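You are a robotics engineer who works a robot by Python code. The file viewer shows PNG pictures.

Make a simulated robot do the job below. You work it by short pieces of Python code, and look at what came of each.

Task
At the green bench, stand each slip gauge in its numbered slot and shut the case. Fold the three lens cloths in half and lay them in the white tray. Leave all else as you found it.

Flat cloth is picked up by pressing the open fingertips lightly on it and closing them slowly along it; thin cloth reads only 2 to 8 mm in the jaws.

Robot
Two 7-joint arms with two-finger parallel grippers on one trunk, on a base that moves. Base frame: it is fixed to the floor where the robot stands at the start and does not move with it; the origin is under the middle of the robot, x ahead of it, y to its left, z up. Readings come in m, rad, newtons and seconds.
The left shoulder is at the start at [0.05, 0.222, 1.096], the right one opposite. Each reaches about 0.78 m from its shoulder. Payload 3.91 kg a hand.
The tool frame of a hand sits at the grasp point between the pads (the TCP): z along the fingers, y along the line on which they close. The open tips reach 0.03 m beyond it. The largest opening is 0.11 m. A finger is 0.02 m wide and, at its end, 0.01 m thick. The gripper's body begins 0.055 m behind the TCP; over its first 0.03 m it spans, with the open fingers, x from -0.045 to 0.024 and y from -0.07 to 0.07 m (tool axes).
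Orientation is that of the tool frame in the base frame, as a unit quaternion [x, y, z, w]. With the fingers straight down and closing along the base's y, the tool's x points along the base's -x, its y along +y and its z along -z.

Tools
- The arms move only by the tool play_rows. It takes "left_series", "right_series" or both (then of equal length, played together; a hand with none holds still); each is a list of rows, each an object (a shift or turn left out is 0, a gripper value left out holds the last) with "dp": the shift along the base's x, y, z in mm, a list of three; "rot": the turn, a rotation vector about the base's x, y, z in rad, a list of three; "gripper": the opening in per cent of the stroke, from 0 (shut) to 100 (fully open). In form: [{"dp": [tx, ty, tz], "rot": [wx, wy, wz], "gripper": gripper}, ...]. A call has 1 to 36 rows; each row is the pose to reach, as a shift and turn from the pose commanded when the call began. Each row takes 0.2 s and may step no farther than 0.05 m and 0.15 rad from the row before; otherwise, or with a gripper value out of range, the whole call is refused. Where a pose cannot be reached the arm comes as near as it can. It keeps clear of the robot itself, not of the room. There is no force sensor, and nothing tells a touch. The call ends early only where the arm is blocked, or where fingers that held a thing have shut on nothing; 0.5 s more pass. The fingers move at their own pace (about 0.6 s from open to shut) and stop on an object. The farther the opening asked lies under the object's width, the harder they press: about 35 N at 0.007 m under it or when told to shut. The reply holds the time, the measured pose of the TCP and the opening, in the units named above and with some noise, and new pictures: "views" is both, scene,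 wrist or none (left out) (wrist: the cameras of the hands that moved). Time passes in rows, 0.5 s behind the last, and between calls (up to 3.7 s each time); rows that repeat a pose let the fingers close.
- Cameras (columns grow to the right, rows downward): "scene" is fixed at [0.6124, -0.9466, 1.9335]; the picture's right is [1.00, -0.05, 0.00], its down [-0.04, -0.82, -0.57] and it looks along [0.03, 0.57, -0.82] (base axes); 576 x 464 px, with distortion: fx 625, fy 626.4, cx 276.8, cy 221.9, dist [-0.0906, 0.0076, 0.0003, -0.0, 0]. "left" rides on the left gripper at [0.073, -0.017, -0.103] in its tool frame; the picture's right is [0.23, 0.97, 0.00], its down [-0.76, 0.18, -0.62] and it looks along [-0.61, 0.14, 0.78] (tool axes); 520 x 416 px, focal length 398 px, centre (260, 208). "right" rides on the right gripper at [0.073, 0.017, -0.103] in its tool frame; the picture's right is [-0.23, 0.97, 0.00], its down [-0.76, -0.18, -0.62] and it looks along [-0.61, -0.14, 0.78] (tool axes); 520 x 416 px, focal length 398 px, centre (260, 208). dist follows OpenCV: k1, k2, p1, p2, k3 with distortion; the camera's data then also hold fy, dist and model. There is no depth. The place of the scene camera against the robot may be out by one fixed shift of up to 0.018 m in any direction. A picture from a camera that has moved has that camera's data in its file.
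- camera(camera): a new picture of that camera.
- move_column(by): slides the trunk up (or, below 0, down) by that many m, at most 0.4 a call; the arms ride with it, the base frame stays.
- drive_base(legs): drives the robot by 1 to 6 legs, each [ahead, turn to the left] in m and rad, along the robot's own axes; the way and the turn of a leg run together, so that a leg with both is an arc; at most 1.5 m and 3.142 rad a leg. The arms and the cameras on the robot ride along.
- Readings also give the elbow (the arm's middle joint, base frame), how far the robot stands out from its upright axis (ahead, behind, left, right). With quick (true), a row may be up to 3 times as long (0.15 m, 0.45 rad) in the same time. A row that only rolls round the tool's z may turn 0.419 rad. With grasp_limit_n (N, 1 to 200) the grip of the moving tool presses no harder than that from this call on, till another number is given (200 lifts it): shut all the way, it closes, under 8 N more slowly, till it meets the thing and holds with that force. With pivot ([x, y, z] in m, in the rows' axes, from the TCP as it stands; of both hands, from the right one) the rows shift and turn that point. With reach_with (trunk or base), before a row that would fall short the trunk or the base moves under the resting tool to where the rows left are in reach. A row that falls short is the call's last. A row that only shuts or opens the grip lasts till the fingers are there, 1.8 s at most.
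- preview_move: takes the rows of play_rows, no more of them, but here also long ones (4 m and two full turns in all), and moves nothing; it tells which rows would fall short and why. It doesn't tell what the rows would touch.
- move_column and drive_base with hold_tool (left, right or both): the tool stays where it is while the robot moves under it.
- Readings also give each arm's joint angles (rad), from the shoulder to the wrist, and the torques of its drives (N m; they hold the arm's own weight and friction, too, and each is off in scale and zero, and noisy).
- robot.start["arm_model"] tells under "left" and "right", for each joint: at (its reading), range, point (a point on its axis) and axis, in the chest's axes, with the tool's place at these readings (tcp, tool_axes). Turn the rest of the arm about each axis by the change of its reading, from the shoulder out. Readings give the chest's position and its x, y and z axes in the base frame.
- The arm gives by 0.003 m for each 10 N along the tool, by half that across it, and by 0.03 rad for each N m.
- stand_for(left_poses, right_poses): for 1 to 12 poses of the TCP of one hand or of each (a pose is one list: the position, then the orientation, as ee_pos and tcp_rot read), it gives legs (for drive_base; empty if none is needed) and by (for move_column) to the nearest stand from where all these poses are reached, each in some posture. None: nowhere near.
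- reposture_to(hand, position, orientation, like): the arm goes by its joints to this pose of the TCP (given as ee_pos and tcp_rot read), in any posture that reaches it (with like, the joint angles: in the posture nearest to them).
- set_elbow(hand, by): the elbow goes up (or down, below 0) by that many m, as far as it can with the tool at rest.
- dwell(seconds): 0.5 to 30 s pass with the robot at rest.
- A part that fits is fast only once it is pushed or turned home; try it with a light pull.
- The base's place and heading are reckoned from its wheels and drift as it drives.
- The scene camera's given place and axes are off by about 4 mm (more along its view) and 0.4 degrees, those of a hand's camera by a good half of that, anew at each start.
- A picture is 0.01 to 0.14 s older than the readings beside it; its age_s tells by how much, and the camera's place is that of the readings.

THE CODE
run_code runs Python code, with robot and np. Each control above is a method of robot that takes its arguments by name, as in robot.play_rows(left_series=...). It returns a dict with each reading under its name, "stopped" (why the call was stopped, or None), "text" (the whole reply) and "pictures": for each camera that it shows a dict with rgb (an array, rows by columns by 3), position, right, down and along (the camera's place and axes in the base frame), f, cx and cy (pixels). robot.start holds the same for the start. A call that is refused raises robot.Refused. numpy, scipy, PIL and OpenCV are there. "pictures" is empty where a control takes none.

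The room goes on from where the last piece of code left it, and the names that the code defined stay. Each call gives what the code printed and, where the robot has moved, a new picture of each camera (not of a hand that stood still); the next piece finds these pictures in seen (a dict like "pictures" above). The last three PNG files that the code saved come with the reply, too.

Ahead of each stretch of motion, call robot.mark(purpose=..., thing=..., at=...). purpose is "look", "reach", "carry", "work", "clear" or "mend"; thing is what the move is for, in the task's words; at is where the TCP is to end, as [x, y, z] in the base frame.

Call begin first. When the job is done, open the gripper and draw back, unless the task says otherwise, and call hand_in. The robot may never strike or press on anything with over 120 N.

Request:
begin()

```text
The code runs in /workdir/runs/start0.
clock: 0.0
left_ee_pos: [0.4973, 0.1319, 0.9475]
left_tcp_rot: [-0.001, 1.0, 0.001, 0.0]
left_width: 0.1099
left_joint angles: [1.578, 0.525, -1.443, 1.487, 1.566, -1.702, 0.963]
left_joint torques: [13.1, 0.44, 6.16, 0.45, 0.03, -0.01, -0.08]
left_elbow: [0.317, 0.354, 1.1]
right_ee_pos: [0.3672, -0.2857, 0.9987]
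right_tcp_rot: [-0.001, 1.0, 0.0, 0.0]
right_width: 0.1099
right_joint angles: [-0.394, 2.257, 0.438, 2.056, -1.021, 1.253, -2.461]
right_joint torques: [7.84, 6.08, 4.33, -3.6, -0.06, 0.04, 0.01]
right_elbow: [0.142, -0.447, 1.269]
trunk travel left (down, up): [-0.338, 0.145]
robot x, y, heading: [-0.0027, 0.0004, 0.004]
stands out: [0.54, 0.29, 0.42, 0.52]
chest position: [-0.0, 0.0, 1.0957]
chest axes: [[1.0, 0.0, 0.0], [0.0, 1.0, 0.0], [0.0, 0.0, 1.0]]
at 0 s; pictures: scene, right, left
```

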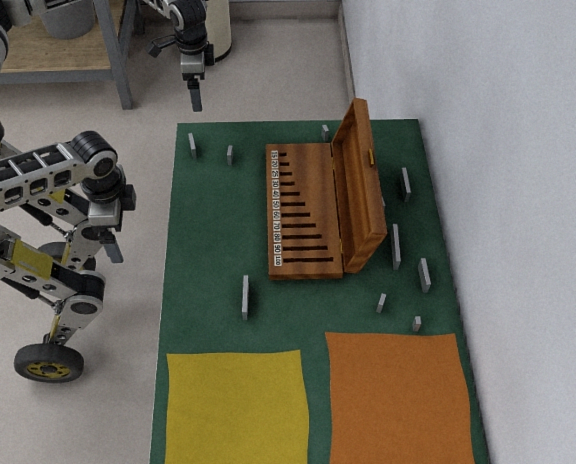

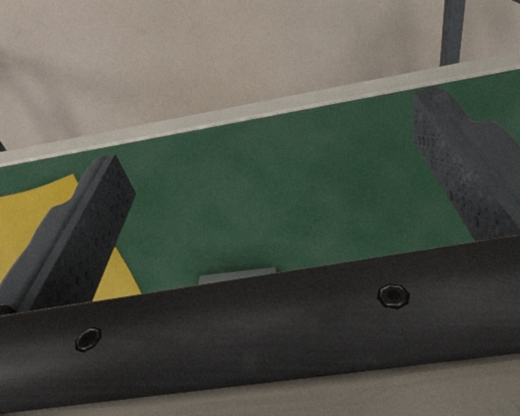

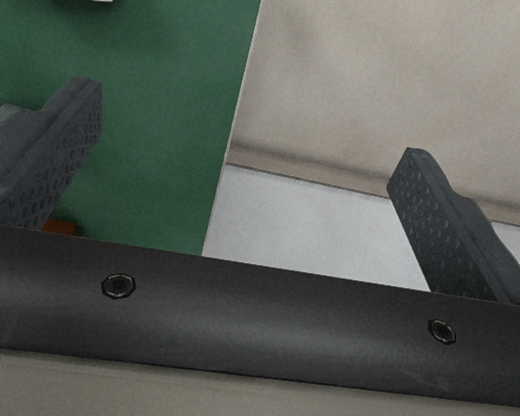

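```python
import numpy as np, cv2
from PIL import Image
s=robot.start
print({k:v for k,v in s.items() if k not in('pictures','text','arm_model')})
print(s['arm_model'])
for k,p in s['pictures'].items():
    print(k,{a:b for a,b in p.items() if a!='rgb'})
im=s['pictures']['scene']['rgb']
Image.fromarray(im).resize((1728,1392),Image.BICUBIC).save('scene0.png')
Image.fromarray(im[80:350,160:460]).resize((1500,1350),Image.BICUBIC).save('scene0c.png')
print([m for m in dir(robot) if not m.startswith('_')])
```

```text
{'stopped': None, 'clock': 0.0, 'left_ee_pos': [0.4973, 0.1319, 0.9475], 'left_tcp_rot': [-0.001, 1.0, 0.001, 0.0], 'left_width': 0.1099, 'left_joint angles': [1.578, 0.525, -1.443, 1.487, 1.566, -1.702, 0.963], 'left_joint torques': [13.1, 0.44, 6.16, 0.45, 0.03, -0.01, -0.08], 'left_elbow': [0.317, 0.354, 1.1], 'right_ee_pos': [0.3672, -0.2857, 0.9987], 'right_tcp_rot': [-0.001, 1.0, 0.0, 0.0], 'right_width': 0.1099, 'right_joint angles': [-0.394, 2.257, 0.438, 2.056, -1.021, 1.253, -2.461], 'right_joint torques': [7.84, 6.08, 4.33, -3.6, -0.06, 0.04, 0.01], 'right_elbow': [0.142, -0.447, 1.269], 'trunk travel left (down, up)': [-0.338, 0.145], 'robot x, y, heading': [-0.0027, 0.0004, 0.004], 'stands out': [0.54, 0.29, 0.42, 0.52], 'chest position': [-0.0, 0.0, 1.0957], 'chest axes': [[1.0, 0.0, 0.0], [0.0, 1.0, 0.0], [0.0, 0.0, 1.0]]}
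{'left': {'at': [1.57778, 0.52569, -1.44391, 1.48685, 1.56504, -1.70205, 0.96307], 'range': [[-1.15192, 2.96706], [-0.40143, 2.56563], [-2.56563, 2.56563], [0.03491, 2.51327], [-2.86234, 2.86234], [-2.00713, 2.00713], [-3.00197, 3.00197]], 'point': [[0.05, 0.1578, 0.0], [0.05, 0.2222, 0.0], [0.1272, 0.267, 0.0005], [0.3174, 0.3544, 0.0044], [0.3861, 0.2909, 0.0163], [0.4972, 0.1317, 0.0418], [0.4972, 0.1318, -0.0132]], 'axis': [[0.0, -1.0, 0.0], [-0.007, 0.0, 1.0], [-0.865, -0.5018, -0.0061], [0.0704, -0.1095, -0.9915], [-0.5676, 0.813, -0.1301], [-0.8199, -0.5725, -0.0008], [-0.0002, -0.0011, 1.0]], 'slides': [False, False, False, False, False, False, False], 'tcp': [0.4973, 0.1319, -0.1482], 'tool_axes': [[-1.0, -0.0018, -0.0002], [-0.0018, 1.0, 0.0011], [0.0002, 0.0011, -1.0]]}, 'right': {'at': [-0.39462, 2.25723, 0.43843, 2.05687, -1.02084, 1.25262, -2.46091], 'range': [[-1.15192, 2.96706], [-0.40143, 2.56563], [-2.56563, 2.56563], [0.03491, 2.51327], [-2.86234, 2.86234], [-2.00713, 2.00713], [-3.00197, 3.00197]], 'point': [[0.05, -0.1578, 0.0], [0.05, -0.2222, 0.0], [0.0718, -0.2913, 0.0522], [0.1418, -0.447, 0.1732], [0.223, -0.403, 0.1543], [0.3673, -0.2856, 0.093], [0.3672, -0.2856, 0.038]], 'axis': [[0.0, -1.0, 0.0], [-0.9231, 0.0, 0.3845], [0.2437, -0.7735, 0.5851], [-0.1226, 0.5739, 0.8097], [0.7368, 0.5992, -0.3131], [-0.6309, 0.7759, 0.0001], [-0.0003, -0.0002, -1.0]], 'slides': [False, False, False, False, False, False, False], 'tcp': [0.3672, -0.2857, -0.097], 'tool_axes': [[-1.0, -0.0021, 0.0003], [-0.0021, 1.0, -0.0002], [-0.0003, -0.0002, -1.0]]}}
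scene {'position': array([ 0.6124, -0.9466,  1.9335]), 'right': array([ 0.9989, -0.0475,  0.    ]), 'down': array([-0.0391, -0.8216, -0.5687]), 'along': array([ 0.027 ,  0.568 , -0.8226]), 'f': 625.0, 'cx': 276.8, 'cy': 221.9, 'fy': 626.4, 'dist': array([-0.0906,  0.0076,  0.0003, -0.    ,  0.    ]), 'model': 'radial', 'age_s': 0.035}
right {'position': array([ 0.2934, -0.2692,  1.1009]), 'right': array([2.259e-01, 9.741e-01, 7.000e-04]), 'down': array([ 0.761 , -0.1768,  0.6242]), 'along': array([ 0.6081, -0.1405, -0.7812]), 'f': 397.5, 'cx': 260.0, 'cy': 208.0, 'age_s': 0.026}
left {'position': array([0.4244, 0.1149, 1.0497]), 'right': array([-0.2283,  0.9736,  0.0013]), 'down': array([0.7603, 0.1774, 0.6248]), 'along': array([ 0.6082,  0.1437, -0.7807]), 'f': 397.5, 'cx': 260.0, 'cy': 208.0, 'age_s': 0.037}
['Refused', 'start']
at 0 s; pictures: scene0.png, scene0c.png
```

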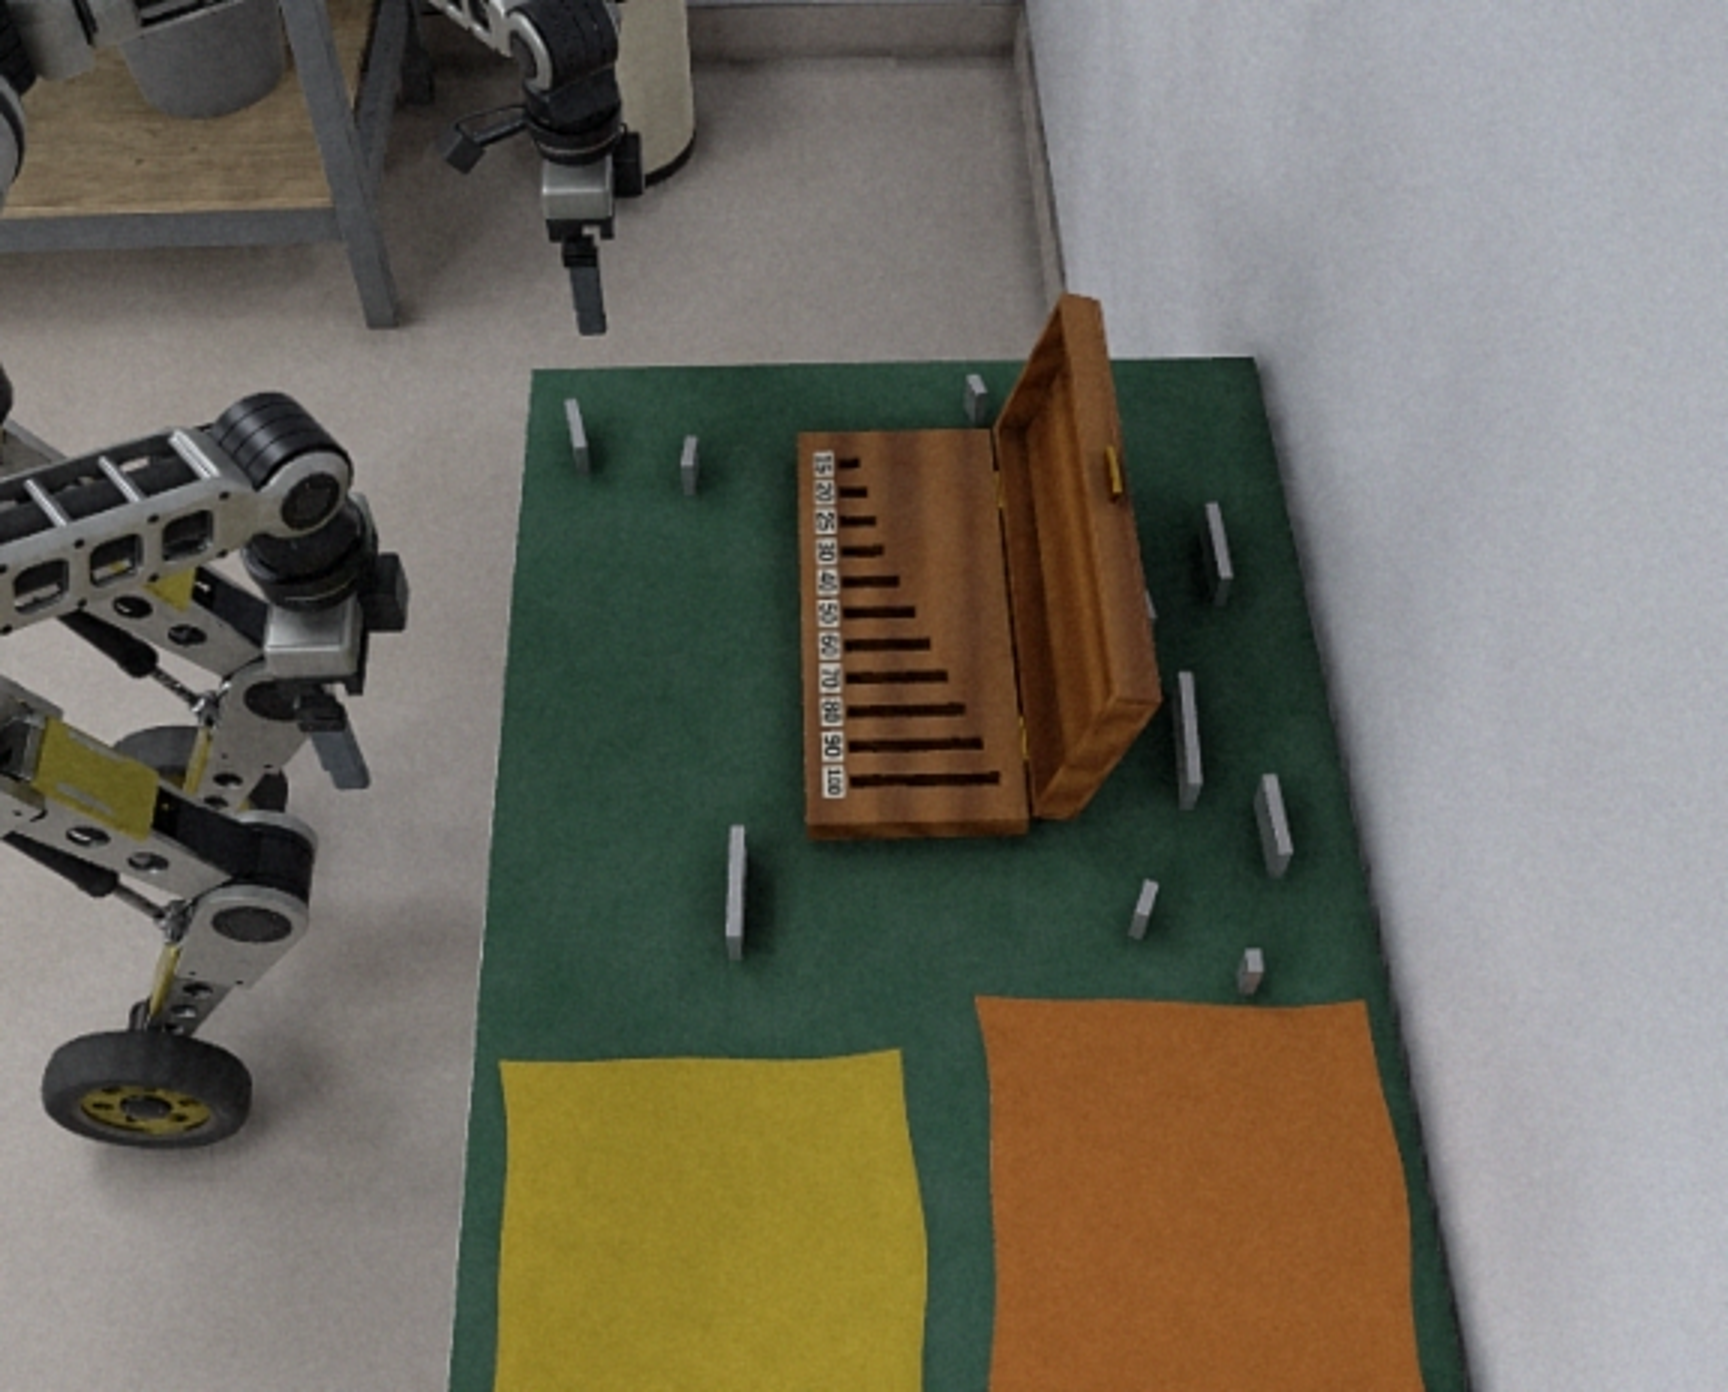

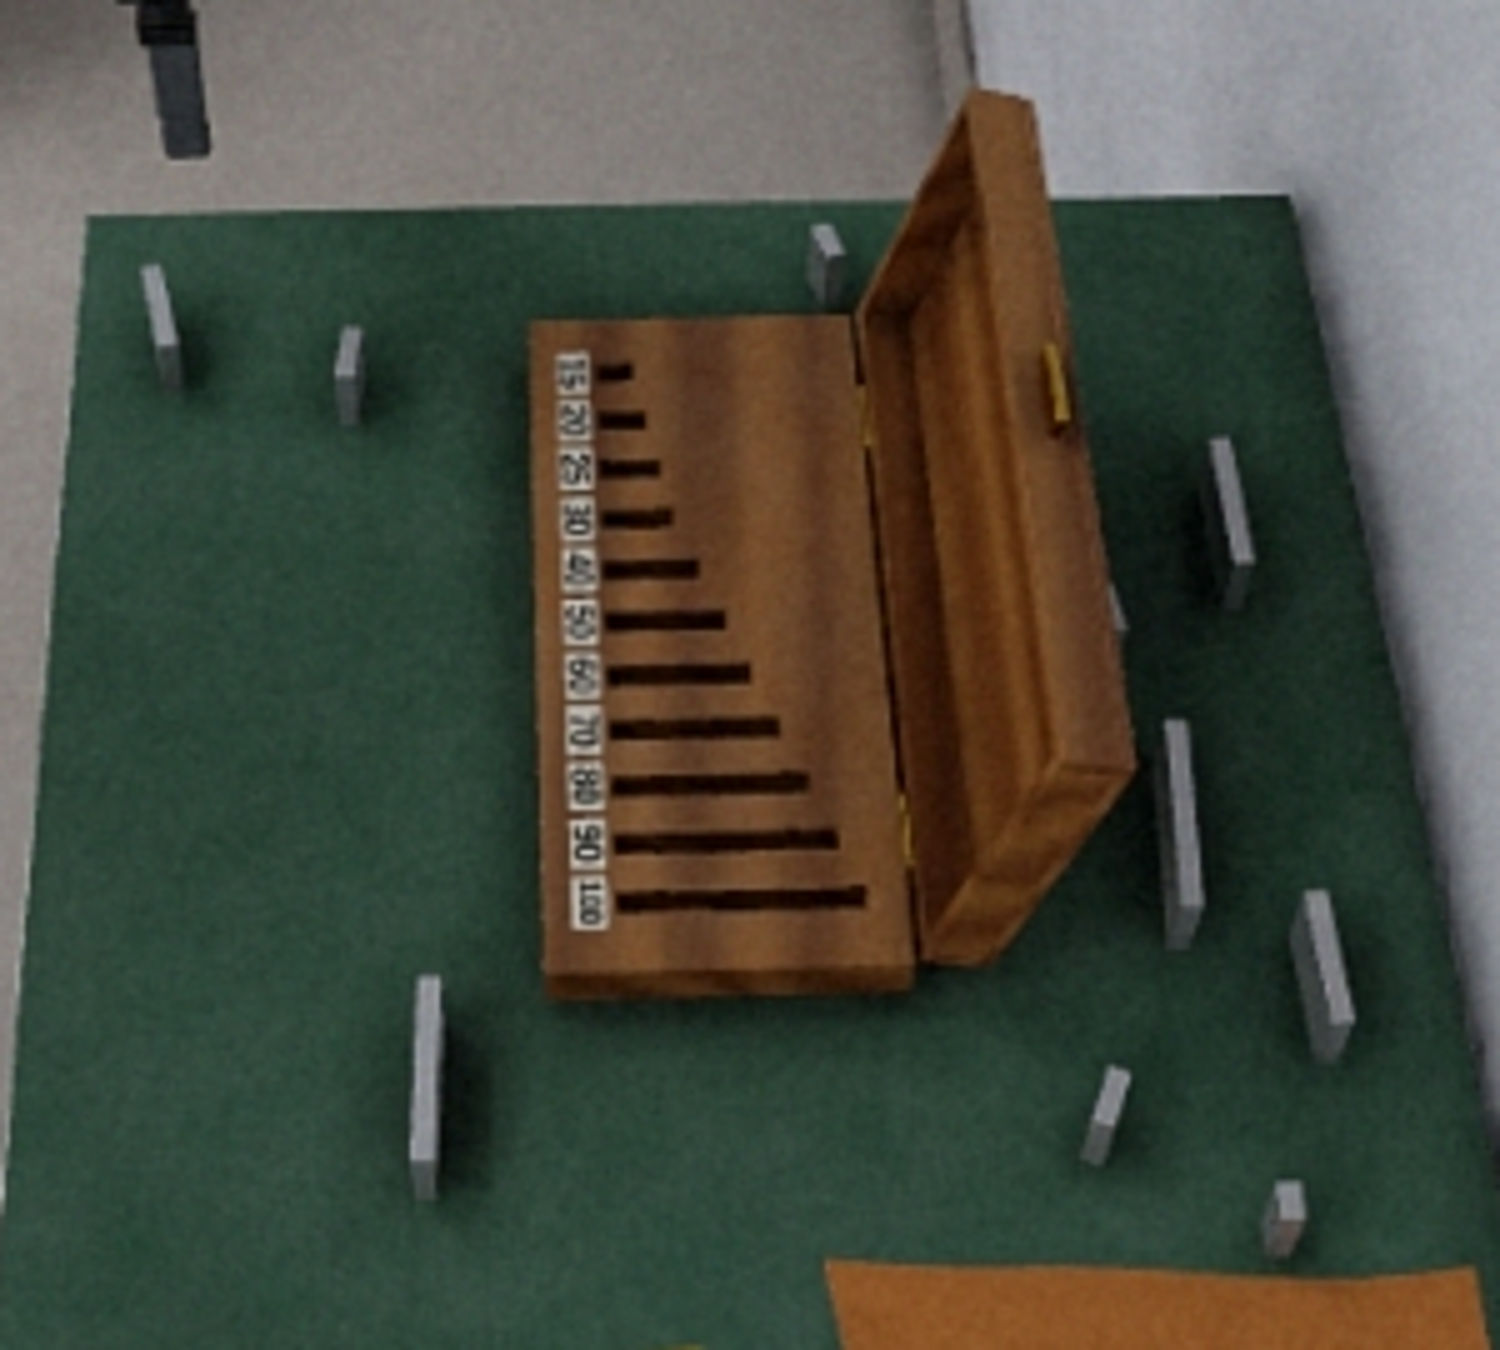

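```python
from scipy.spatial.transform import Rotation as Rot
from scipy.optimize import least_squares
np.set_printoptions(precision=4,suppress=True,linewidth=160)
def camR(p): 
    R=np.array([p['right'],p['down'],p['along']],float)
    U,_,Vt=np.linalg.svd(R); return U@Vt
def Kd(p):
    K=np.array([[p['f'],0,p['cx']],[0,p.get('fy',p['f']),p['cy']],[0,0,1.]])
    d=np.array(p['dist'],float) if 'dist' in p and p['dist'] is not None else np.zeros(5)
    return K,d
def ray(p,uv):
    K,d=Kd(p)
    n=cv2.undistortPoints(np.array(uv,float).reshape(-1,1,2),K,d).reshape(-1,2)
    v=np.c_[n,np.ones(len(n))]@camR(p)
    return v/np.linalg.norm(v,axis=1,keepdims=True)
def hit(p,uv,z):
    v=ray(p,uv); o=np.array(p['position'],float)
    r=o+v*((z-o[2])/v[:,2])[:,None]
    return r[0] if np.ndim(uv)==1 else r
def proj(p,X):
    K,d=Kd(p); X=np.array(X,float); one=X.ndim==1; X=X.reshape(-1,3)
    c=(X-np.array(p['position']))@camR(p).T
    x=c[:,0]/c[:,2]; y=c[:,1]/c[:,2]; r2=x*x+y*y
    k=1+d[0]*r2+d[1]*r2*r2+d[4]*r2**3
    xd=x*k+2*d[2]*x*y+d[3]*(r2+2*x*x); yd=y*k+d[2]*(r2+2*y*y)+2*d[3]*x*y
    r=np.c_[K[0,0]*xd+K[0,2],K[1,1]*yd+K[1,2]]
    return r[0] if one else r
def tri(obs):
    A=np.zeros((3,3));b=np.zeros(3)
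    for p,uv in obs:
        v=ray(p,uv)[0];M=np.eye(3)-np.outer(v,v);A+=M;b+=M@np.array(p['position'])
    X=np.linalg.solve(A,b)
    return X,[proj(p,X)-np.array(uv) for p,uv in obs]
def snap(cam,n=6):
    ps=[robot.camera(camera=cam)['pictures'][cam] for i in range(n)]
    p=dict(ps[-1]); p['rgb']=np.mean([q['rgb'].astype(float) for q in ps],0)
    for k in('position','right','down','along'): p[k]=np.mean([q[k] for q in ps],0)
    return p
def show(p,name,box=None,sc=3,grid=20,gain=1.0,pts=None,lines=None):
    im=p['rgb'] if isinstance(p,dict) else p
    im=np.clip(im*gain,0,255).astype(np.uint8)
    H,W=im.shape[:2]
    x0,y0,x1,y1=box if box else (0,0,W,H)
    x0=max(0,int(x0));y0=max(0,int(y0));x1=min(W,int(x1));y1=min(H,int(y1))
    c=cv2.resize(im[y0:y1,x0:x1],None,fx=sc,fy=sc,interpolation=cv2.INTER_CUBIC)
    c=np.ascontiguousarray(c)
    f=lambda u,v:(int(round((u-x0+.5)*sc-.5)),int(round((v-y0+.5)*sc-.5)))
    if grid:
        for u in range((x0//grid+1)*grid,x1,grid):
            a=f(u,y0)[0]; cv2.line(c,(a,0),(a,8),(255,255,0),1); cv2.putText(c,str(u),(a-12,20),0,0.4,(255,255,0),1)
            for v in range((y0//grid+1)*grid,y1,grid): cv2.circle(c,f(u,v),1,(255,255,0),-1)
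        for v in range((y0//grid+1)*grid,y1,grid):
            a=f(x0,v)[1]; cv2.line(c,(0,a),(8,a),(255,255,0),1); cv2.putText(c,str(v),(10,a+4),0,0.4,(255,255,0),1)
    if pts is not None:
        for q in pts: cv2.circle(c,f(*q),3,(255,0,0),1)
    if lines is not None:
        for a,b in lines: cv2.line(c,f(*a),f(*b),(255,0,255),1,cv2.LINE_AA)
    if name: Image.fromarray(c).save(name)
    return c
S0=snap('scene',10); R0=snap('right',4); L0=snap('left',4)
print(robot.camera(camera='scene')['clock'])
show(S0,'a.png',(160,90,460,370),5,gain=1.3)
show(R0,'b.png',None,2); show(L0,'c.png',None,2)
print(tri([(S0,(166.5,353.5)),(R0,(74,174))]))
```

```text
Traceback (most recent call last):
  File "code2", line 62, in <module>
    print(robot.camera(camera='scene')['clock'])
          ~~~~~~~~~~~~~~~~~~~~~~~~~~~~^^^^^^^^^
KeyError: 'clock'
at 0 s; pictures: none, as the robot has not moved
```

```python
show(S0,'a.png',(160,90,460,370),5,gain=1.3)
show(R0,'b.png',None,2); show(L0,'c.png',None,2)
print(tri([(S0,(166.5,353.5)),(R0,(74,174))]))
print(tri([(S0,(300,350)),(R0,(74,174))]))
print(robot.camera(camera='scene').keys())
```

```text
(array([ 0.4322, -0.4672,  0.822 ]), [array([ 3.7331, -2.4047]), array([-8.748 , -6.3306])])
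(array([ 0.5868, -0.4927,  0.7454]), [array([-46.9474,  25.1937]), array([62.3036, 67.3368])])
dict_keys(['stopped', 'text', 'taken', 'pictures'])
at 0 s; pictures: a.png, b.png, c.png
```

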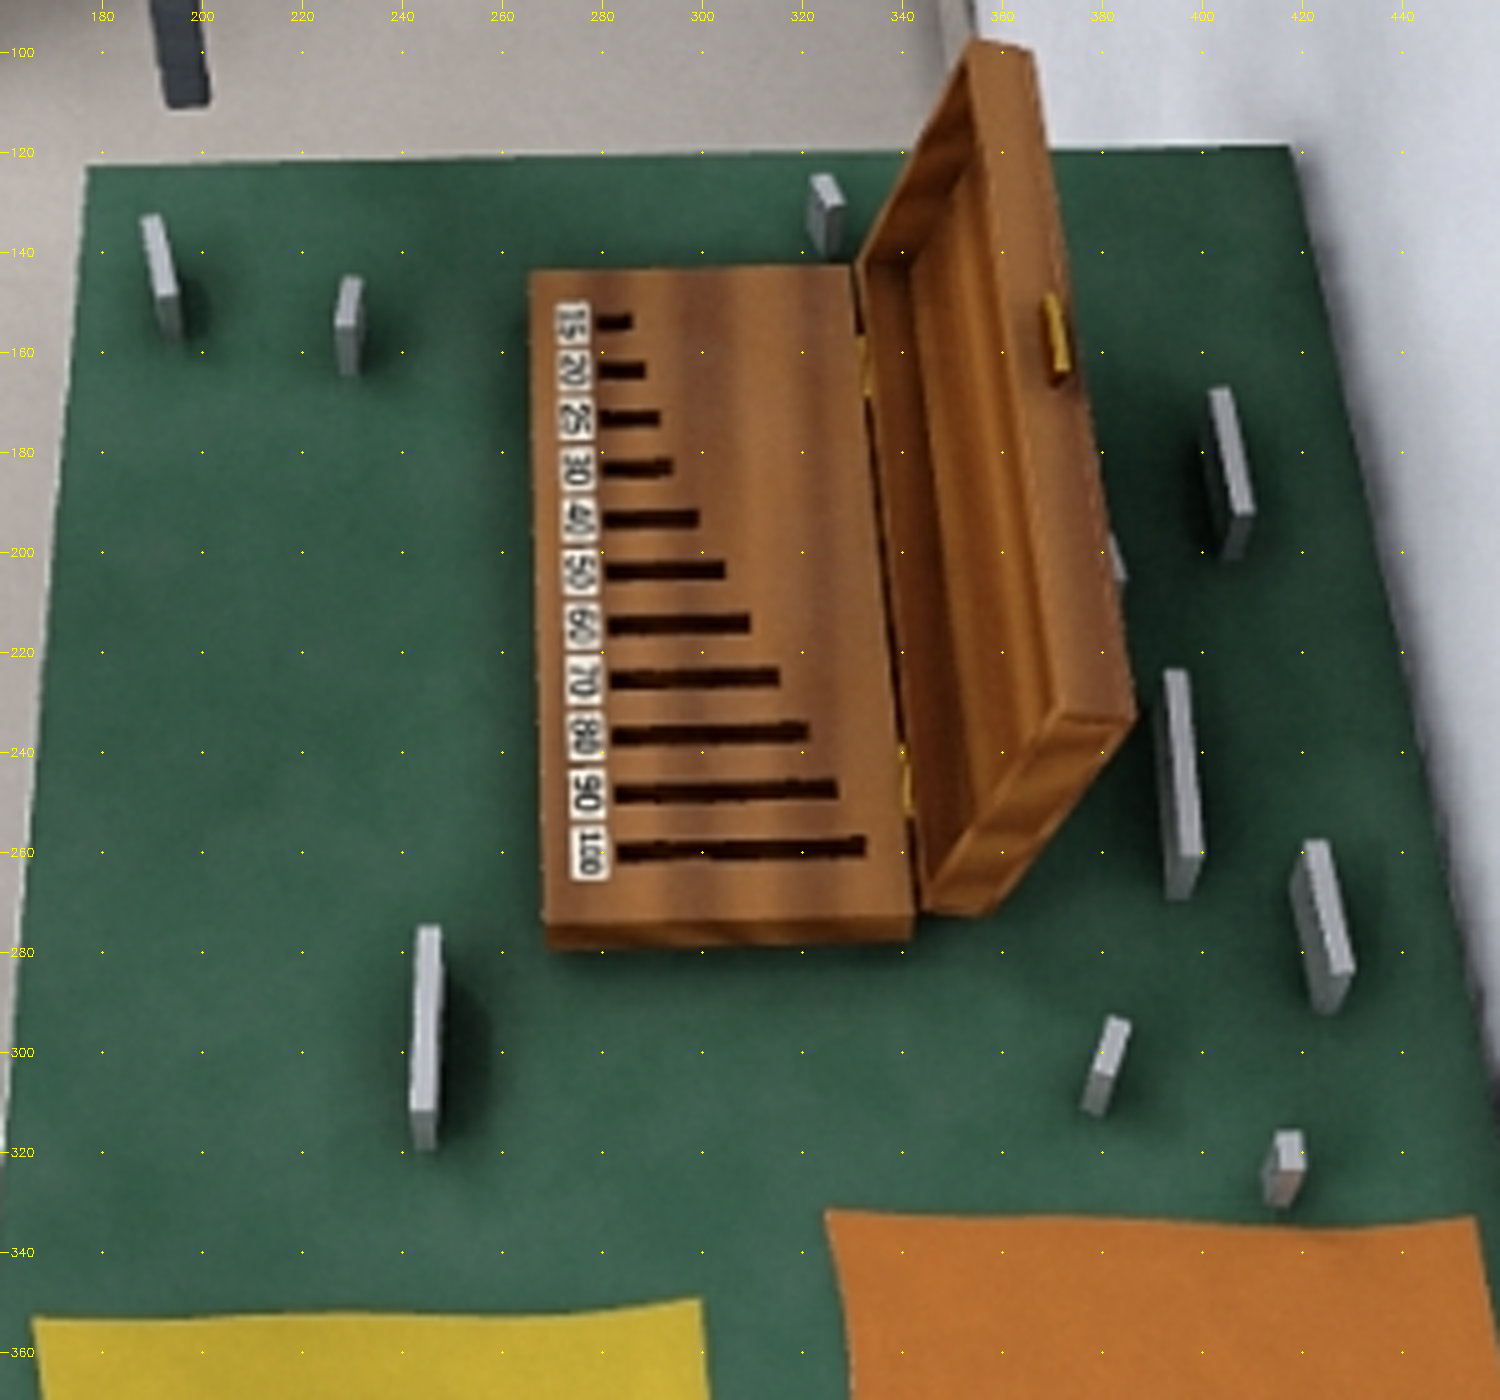

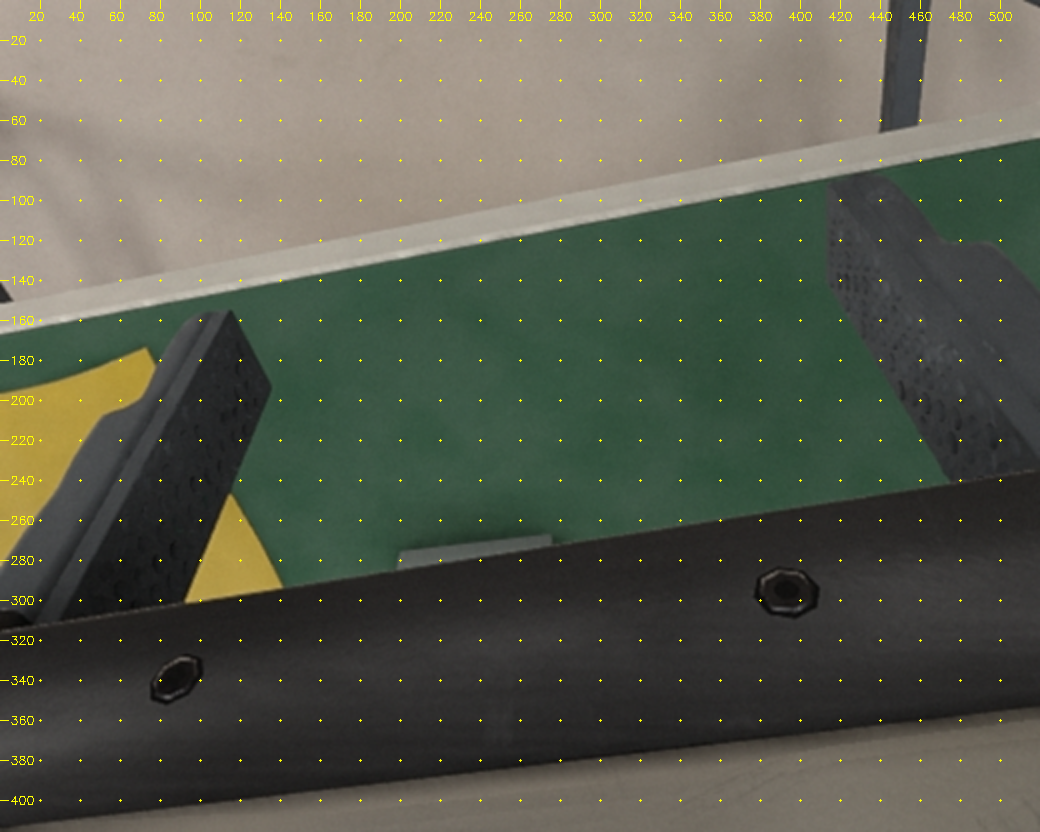

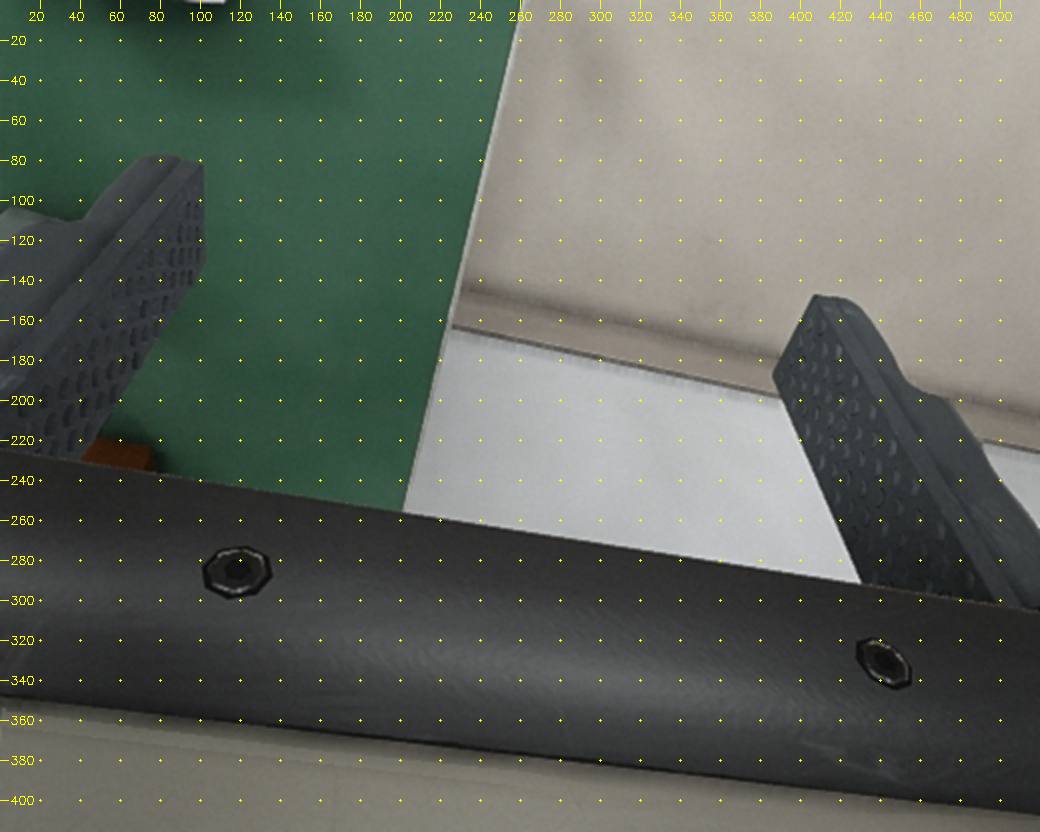

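```python
for zt in (0.80,0.82,0.84):
    zc=zt+0.02
    print('zt',zt)
    print(' slot100',hit(S0,[(283,259.8),(332.7,258.8)],zc),' slot15',hit(S0,[(279,154),(286,154)],zc))
zt=0.81
print('case top',hit(S0,[(265.5,143.7),(329.5,142.5),(342.2,272.2),(268.5,274)],zt+0.022))
print('case bot',hit(S0,[(341.8,277.2),(269,279.4)],zt))
print('table',hit(S0,[(177,123),(417.5,118.7),(160,317),(460,312),(150,463),(489,463)],zt))
G={'a':((189.7,132.7),(193,148)),'b':((230,145),(228.8,153.3)),'c':((324,124.5),(326.3,130.5)),'d':((403.3,167.3),(408.2,192)),'e':((394.6,223.7),(398,260)),'f':((422.7,257.8),(428.2,283.7)),'g':((383.7,293.3),(380,304)),'h':((417.4,316),(418.3,323.3)),'i':((245.6,274.8),(244.3,311))}
for k,v in G.items():
    P=hit(S0,v,zt+0.035); d=P[0]-P[1]
    print(k,P.mean(0),'len',round(np.linalg.norm(d),4),'yaw',round(np.degrees(np.arctan2(d[1],d[0])),1))
print('hidden',hit(S0,[(384.7,205.5)],zt+0.035))
print('cloth',hit(S0,[(166.2,353.3),(299.7,349.4),(324.6,331.5),(454.6,333)],zt))
for h in('left','right'):
    p=np.array(s[h+'_ee_pos'])
    print(h,proj(S0,[p+[dx,dy,-0.03] for dx in(-.01,.01) for dy in (-0.065,-0.055,0.055,0.065)]))
show(S0,'a.png',(140,0,240,130),9,10,gain=1.3)
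show(S0,'b.png',(60,140,160,280),9,10,gain=1.3)
show(S0,'c.png',(320,90,440,290),7,10,gain=1.5)
```

```text
zt 0.8
 slot100 [[ 0.6573 -0.2738  0.82  ]
 [ 0.7608 -0.2763  0.82  ]]  slot15 [[0.6633 0.015  0.82  ]
 [0.6797 0.0142 0.82  ]]
zt 0.82
 slot100 [[ 0.6565 -0.2859  0.84  ]
 [ 0.7582 -0.2884  0.84  ]]  slot15 [[ 0.6624 -0.0023  0.84  ]
 [ 0.6785 -0.0031  0.84  ]]
zt 0.84
 slot100 [[ 0.6557 -0.2979  0.86  ]
 [ 0.7555 -0.3004  0.86  ]]  slot15 [[ 0.6615 -0.0196  0.86  ]
 [ 0.6773 -0.0203  0.86  ]]
case top [[ 0.6326  0.0379  0.832 ]
 [ 0.7833  0.0346  0.832 ]
 [ 0.7755 -0.3161  0.832 ]
 [ 0.6257 -0.3131  0.832 ]]
case bot [[ 0.7766 -0.3153  0.81  ]
 [ 0.6265 -0.3133  0.81  ]]
table [[ 0.4175  0.1365  0.81  ]
 [ 1.0135  0.1236  0.81  ]
 [ 0.4066 -0.3887  0.81  ]
 [ 1.0058 -0.4071  0.81  ]
 [ 0.4033 -0.6713  0.81  ]
 [ 0.9979 -0.7025  0.81  ]]
a [0.4597 0.0456 0.845 ] len 0.0492 yaw 100.9
b [0.5486 0.0137 0.845 ] len 0.0254 yaw 83.6
c [0.7755 0.0708 0.845 ] len 0.0199 yaw 100.6
d [ 0.9409 -0.0939  0.845 ] len 0.0702 yaw 89.4
e [ 0.8939 -0.2561  0.845 ] len 0.0896 yaw 85.6
f [ 0.9424 -0.3283  0.845 ] len 0.0604 yaw 90.3
g [ 0.8451 -0.3868  0.845 ] len 0.0253 yaw 65.3
h [ 0.9082 -0.4355  0.845 ] len 0.0154 yaw 86.7
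i [ 0.5776 -0.3603  0.845 ] len 0.0803 yaw 87.1
hidden [[ 0.8832 -0.163   0.845 ]]
cloth [[ 0.4226 -0.4663  0.81  ]
 [ 0.6791 -0.4698  0.81  ]
 [ 0.7303 -0.4348  0.81  ]
 [ 0.9856 -0.4518  0.81  ]]
left [[200.2983 111.1404]
 [200.4092 107.9798]
 [201.5918  74.9239]
 [201.696   72.067 ]
 [209.1345 110.8049]
 [209.2085 107.6461]
 [210.002   74.6093]
 [210.0723  71.7541]]
right [[120.4355 260.1025]
 [120.9425 255.3905]
 [126.2998 206.4673]
 [126.7673 202.2712]
 [131.4204 259.68  ]
 [131.874  254.9685]
 [136.6709 206.0537]
 [137.0897 201.8586]]
at 0 s; pictures: a.png, b.png, c.png
```

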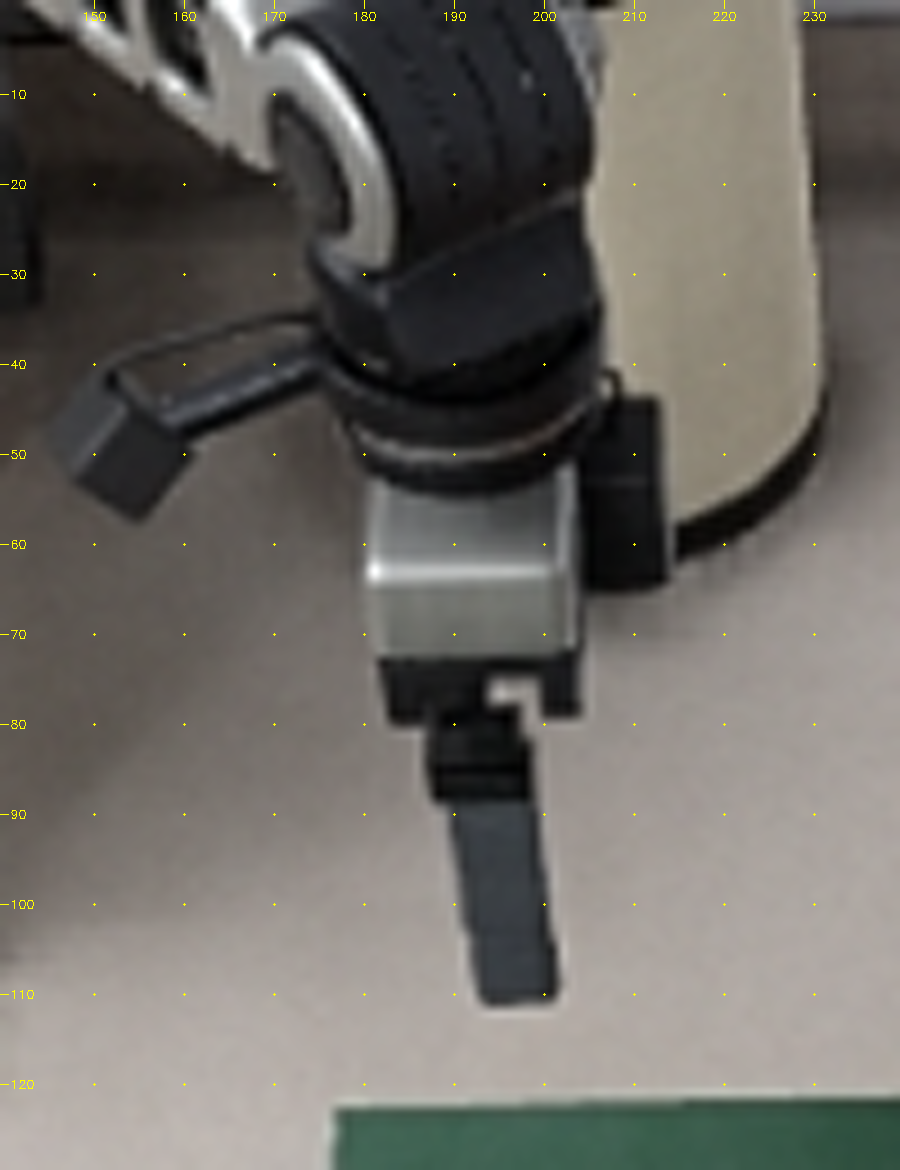

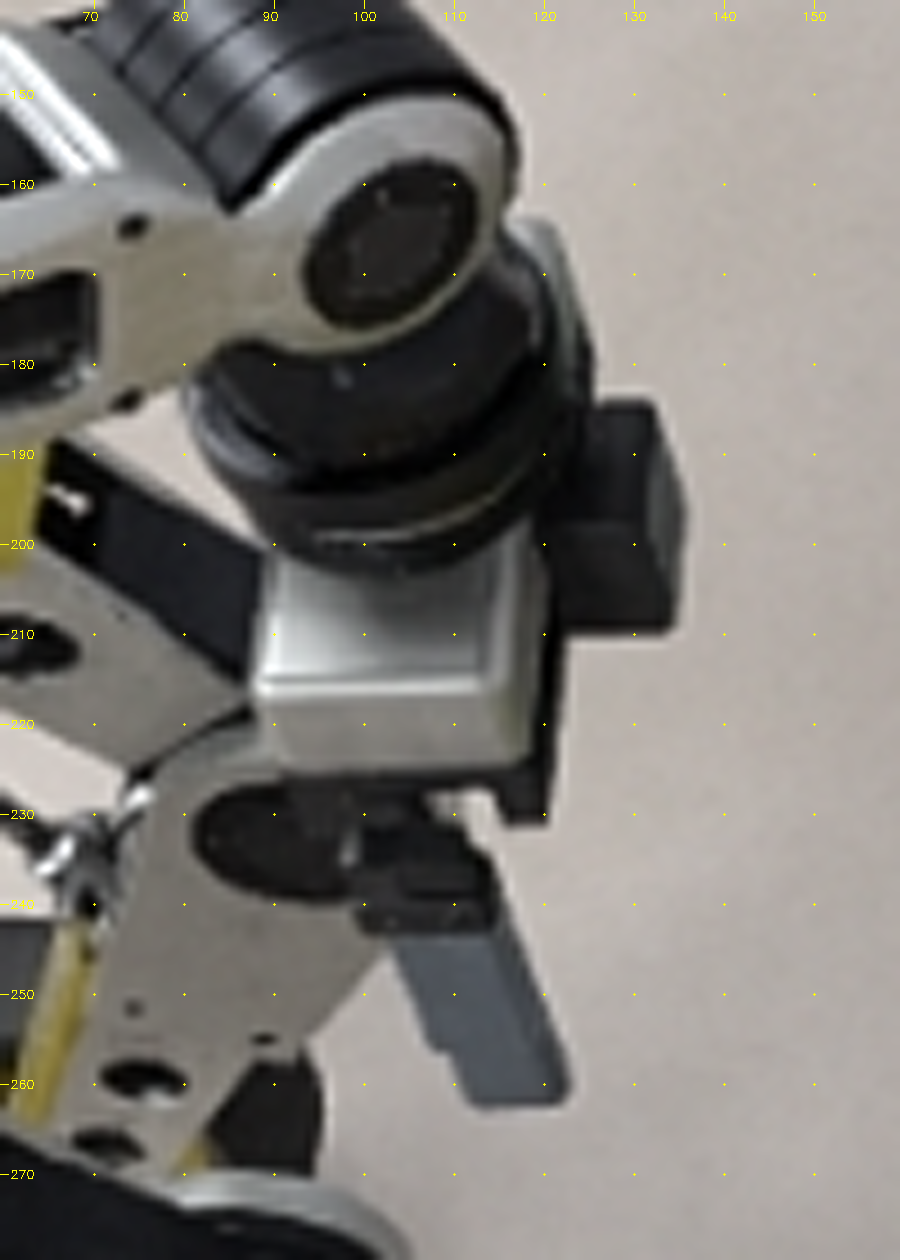

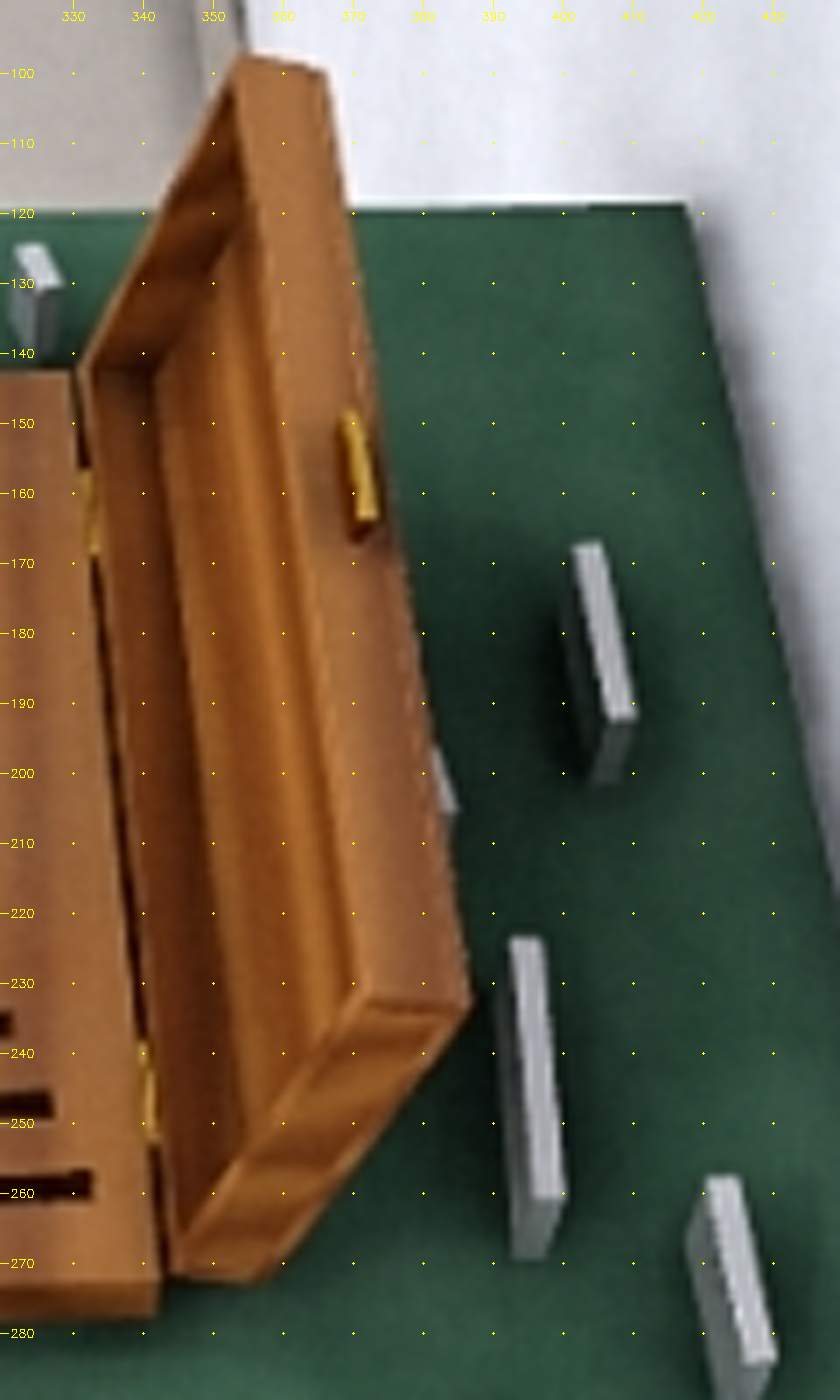

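```python
R_DOWN=np.array([[-1,0,0],[0,1,0],[0,0,-1.]])
def Rz(a): return Rot.from_euler('z',a,degrees=True).as_matrix()
def Rx(a): return Rot.from_euler('x',a,degrees=True).as_matrix()
def Ry(a): return Rot.from_euler('y',a,degrees=True).as_matrix()
def quat(R): return Rot.from_matrix(R).as_quat().tolist()
def pose(p,R): return list(map(float,p))+quat(R)
for nm,kw in [('R d down',dict(right_poses=[pose([0.957,-0.094,0.86],Rz(90)@R_DOWN)])),
              ('R f down',dict(right_poses=[pose([0.957,-0.328,0.86],Rz(90)@R_DOWN)])),
              ('R e down',dict(right_poses=[pose([0.91,-0.256,0.86],Rz(90)@R_DOWN)])),
              ('L d down',dict(left_poses=[pose([0.957,-0.094,0.86],Rz(-90)@R_DOWN)])),
              ('R slots',dict(right_poses=[pose([0.725,-0.28,0.86],R_DOWN),pose([0.685,0.0,0.86],R_DOWN)])),
              ]:
    r=robot.stand_for(**kw); print(nm,{k:v for k,v in r.items() if k!='pictures'})
Sx=dict(S0); Sx['position']=S0['position']+np.array([0.0157,0,0.002])
for y in(-0.15,-0.2,-0.25,-0.3):
    o=Sx['position']
    for nm,uv in(('wheel',(48.5,368)),('knee',(84,307)),('kneefront',(104,300)),('thigh',(0,262))):
        v=ray(Sx,uv)[0]; print(y,nm,o+v*(y-o[1])/v[1],end=' ')
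    print()
show(S0,'a.png',(0,0,180,400),3,20,gain=1.4)
```

```text
R d down {'stopped': None, 'text': 'legs: [[0.0, 0.644], [0.75, 0.0], [0.0, -0.644]]\nby: 0.0', 'legs': [[0.0, 0.644], [0.75, 0.0], [0.0, -0.644]], 'by': 0.0}
R f down {'stopped': None, 'text': 'legs: [[0.0, -0.644], [0.375, 0.0], [0.0, 1.691]]\nby: -0.2', 'legs': [[0.0, -0.644], [0.375, 0.0], [0.0, 1.691]], 'by': -0.2}
R e down {'stopped': None, 'text': 'legs: [[0.0, -0.588], [0.2704, 0.0], [0.0, 1.635]]\nby: 0.0', 'legs': [[0.0, -0.588], [0.2704, 0.0], [0.0, 1.635]], 'by': 0.0}
L d down {'stopped': None, 'text': 'legs: [[0.0, -0.644], [0.375, 0.0], [0.0, -0.403]]\nby: -0.2', 'legs': [[0.0, -0.644], [0.375, 0.0], [0.0, -0.403]], 'by': -0.2}
R slots {'stopped': None, 'text': 'legs: [[0.15, 0.0], [0.0, 0.524]]\nby: 0.0', 'legs': [[0.15, 0.0], [0.0, 0.524]], 'by': 0.0}
-0.15 wheel [-0.0926 -0.15   -0.0165] -0.15 knee [ 0.1372 -0.15    0.4093] -0.15 kneefront [ 0.2008 -0.15    0.4455] -0.15 thigh [-0.0055 -0.15    0.6578] 
-0.2 wheel [-0.0474 -0.2     0.106 ] -0.2 knee [ 0.168  -0.2     0.5051] -0.2 kneefront [ 0.2276 -0.2     0.5391] -0.2 thigh [ 0.0343 -0.2     0.738 ] 
-0.25 wheel [-0.0021 -0.25    0.2286] -0.25 knee [ 0.1988 -0.25    0.6009] -0.25 kneefront [ 0.2544 -0.25    0.6326] -0.25 thigh [ 0.0741 -0.25    0.8182] 
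-0.3 wheel [ 0.0431 -0.3     0.3511] -0.3 knee [ 0.2296 -0.3     0.6967] -0.3 kneefront [ 0.2813 -0.3     0.7261] -0.3 thigh [ 0.1138 -0.3     0.8984]
at 0 s; pictures: scene, a.png
```

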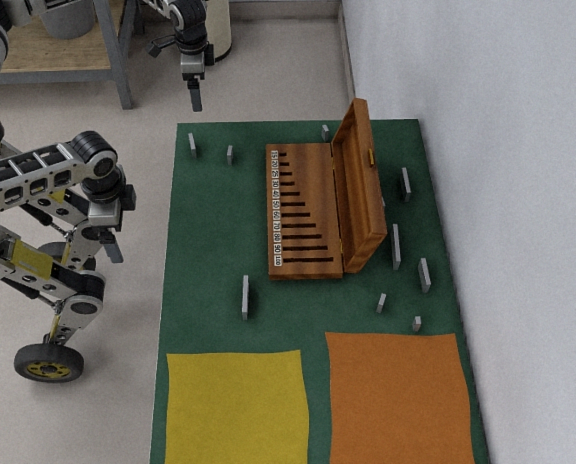

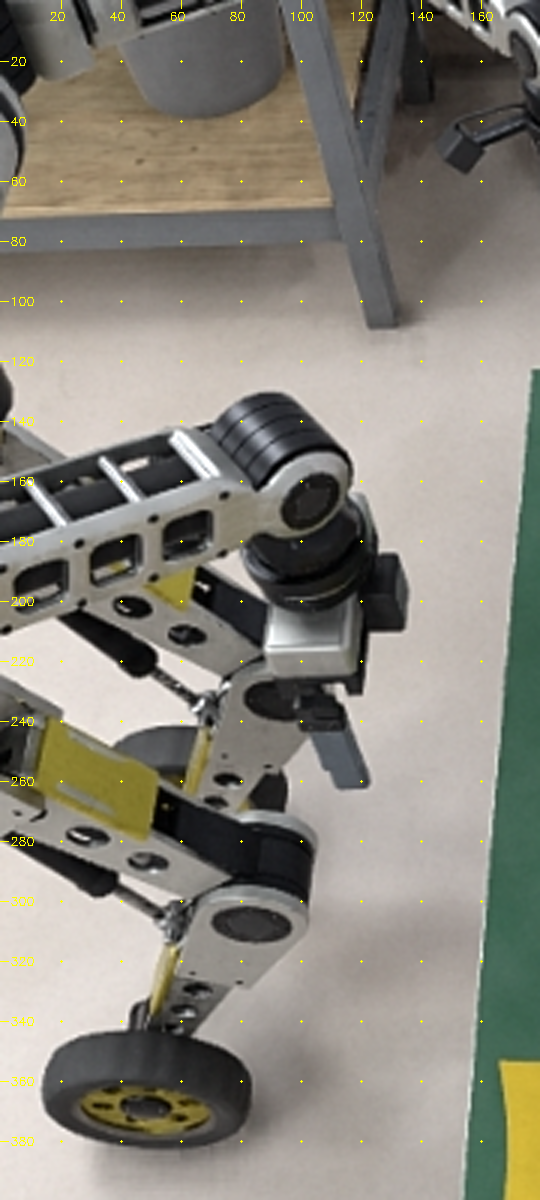

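```python
def standxy(r):
    x=y=0;h=0
    for a,t in r['legs']:
        if abs(t)>1e-9 and abs(a)>1e-9:
            x+=a/t*(np.sin(h+t)-np.sin(h)); y+=-a/t*(np.cos(h+t)-np.cos(h))
        else: x+=a*np.cos(h); y+=a*np.sin(h)
        h+=t
    return round(x,3),round(y,3),round(np.degrees(h),1),r['by']
for yc in(0,-0.225,-0.6,-0.9,-1.2):
  for x in(0.7,0.75,0.8,0.85,0.9,0.95):
    r=robot.stand_for(left_poses=[pose([x,yc+0.222,0.9],R_DOWN)],right_poses=[pose([x,yc-0.222,0.9],R_DOWN)])
    print(yc,x,standxy(r) if r.get('legs') is not None else r['text'])
AM=s['arm_model']
def fk(h,q,allp=False):
    m=AM[h]; T=np.eye(4); pts=[];axs=[]
    for i in range(7):
        a=np.array(m['axis'][i]);a=a/np.linalg.norm(a);p=np.array(m['point'][i])
        pts.append(T[:3,:3]@p+T[:3,3]);axs.append(T[:3,:3]@a)
        R=Rot.from_rotvec(a*(q[i]-m['at'][i])).as_matrix()
        M=np.eye(4);M[:3,:3]=R;M[:3,3]=p-R@p
        T=T@M
    p=T[:3,:3]@np.array(m['tcp'])+T[:3,3]; R=T[:3,:3]@np.array(m['tool_axes']).T
    return (p,R,np.array(pts),np.array(axs)) if allp else (p,R)
for h in AM:
    p,R,P,A=fk(h,AM[h]['at'],True); print(h,np.linalg.norm(np.diff(P,axis=0),axis=1),np.linalg.norm(P[3]-P[1]),np.linalg.norm(P[5]-P[3]))
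    print(fk(h,[0,0,0,0.035,0,0,0],True))
```

```text
0 0.7 (np.float64(0.225), np.float64(-0.15), np.float64(0.0), 0.0)
0 0.75 (np.float64(0.3), np.float64(-0.225), np.float64(0.0), 0.0)
0 0.8 (np.float64(0.3), np.float64(-0.225), np.float64(0.0), 0.0)
0 0.85 (np.float64(0.675), np.float64(0.45), np.float64(-15.0), 0.0)
0 0.9 (np.float64(0.675), np.float64(0.45), np.float64(-15.0), 0.0)
0 0.95 (np.float64(0.675), np.float64(0.45), np.float64(-15.0), 0.0)
-0.225 0.7 (np.float64(0.225), np.float64(-0.15), np.float64(0.0), 0.0)
-0.225 0.75 (np.float64(0.3), np.float64(-0.225), np.float64(0.0), 0.0)
-0.225 0.8 (np.float64(0.3), np.float64(-0.225), np.float64(0.0), 0.0)
-0.225 0.85 (np.float64(0.3), np.float64(-0.225), np.float64(0.0), 0.0)
-0.225 0.9 (np.float64(0.3), np.float64(-0.225), np.float64(0.0), 0.0)
-0.225 0.95 legs: None
by: None
-0.6 0.7 (np.float64(0.3), np.float64(-0.3), np.float64(0.0), 0.0)
-0.6 0.75 (np.float64(0.3), np.float64(-0.375), np.float64(0.0), 0.0)
-0.6 0.8 (np.float64(0.3), np.float64(-0.45), np.float64(0.0), 0.0)
-0.6 0.85 (np.float64(0.3), np.float64(-0.45), np.float64(0.0), 0.0)
-0.6 0.9 legs: None
by: None
-0.6 0.95 legs: None
by: None
-0.9 0.7 (np.float64(0.225), np.float64(-0.75), np.float64(0.0), 0.0)
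-0.9 0.75 (np.float64(0.3), np.float64(-0.75), np.float64(0.0), -0.2)
-0.9 0.8 (np.float64(0.3), np.float64(-0.75), np.float64(0.0), -0.2)
-0.9 0.85 (np.float64(0.3), np.float64(-0.75), np.float64(0.0), -0.2)
-0.9 0.9 legs: None
by: None
-0.9 0.95 legs: None
by: None
-1.2 0.7 legs: None
by: None
-1.2 0.75 legs: None
by: None
-1.2 0.8 legs: None
by: None
-1.2 0.85 legs: None
by: None
-1.2 0.9 legs: None
by: None
-1.2 0.95 legs: None
by: None
left [0.0644 0.0893 0.2094 0.0943 0.1958 0.055 ] 0.2983269347544737 0.2886556599133299
(array([ 0.0669,  0.2221, -0.776 ]), array([[-0.9994,  0.    ,  0.0351],
       [ 0.    ,  1.    , -0.0002],
       [-0.0351, -0.0002, -0.9994]]), array([[ 0.05  ,  0.1578,  0.    ],
       [ 0.05  ,  0.2222,  0.    ],
       [ 0.05  ,  0.2222, -0.0893],
       [ 0.07  ,  0.2222, -0.2977],
       [ 0.0533,  0.2222, -0.3905],
       [ 0.0602,  0.2222, -0.5861],
       [ 0.062 ,  0.2222, -0.6411]]), array([[ 0.    , -1.    ,  0.    ],
       [ 1.    ,  0.    ,  0.    ],
       [-0.0001,  0.    ,  1.    ],
       [ 0.    , -1.    ,  0.0001],
       [-0.0351,  0.0001,  0.9994],
       [ 0.    , -1.    ,  0.0002],
       [-0.0351,  0.0002,  0.9994]]))
right [0.0644 0.0893 0.2092 0.0943 0.1959 0.055 ] 0.29826250183353586 0.28867325820033973
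(array([ 0.0668, -0.2224, -0.776 ]), array([[-0.9994, -0.    ,  0.035 ],
       [-0.    ,  1.    ,  0.    ],
       [-0.035 ,  0.    , -0.9994]]), array([[ 0.05  , -0.1578,  0.    ],
       [ 0.05  , -0.2222,  0.    ],
       [ 0.05  , -0.2222, -0.0893],
       [ 0.07  , -0.2222, -0.2976],
       [ 0.0532, -0.2222, -0.3903],
       [ 0.06  , -0.2223, -0.5861],
       [ 0.062 , -0.2223, -0.6411]]), array([[ 0.    , -1.    ,  0.    ],
       [-1.    ,  0.    ,  0.0001],
       [-0.0001, -0.    , -1.    ],
       [ 0.    , -1.    ,  0.0001],
       [ 0.0349, -0.0001, -0.9994],
       [-0.0001, -1.    ,  0.0001],
       [ 0.035 ,  0.    , -0.9994]]))
at 0 s; pictures: scene
```

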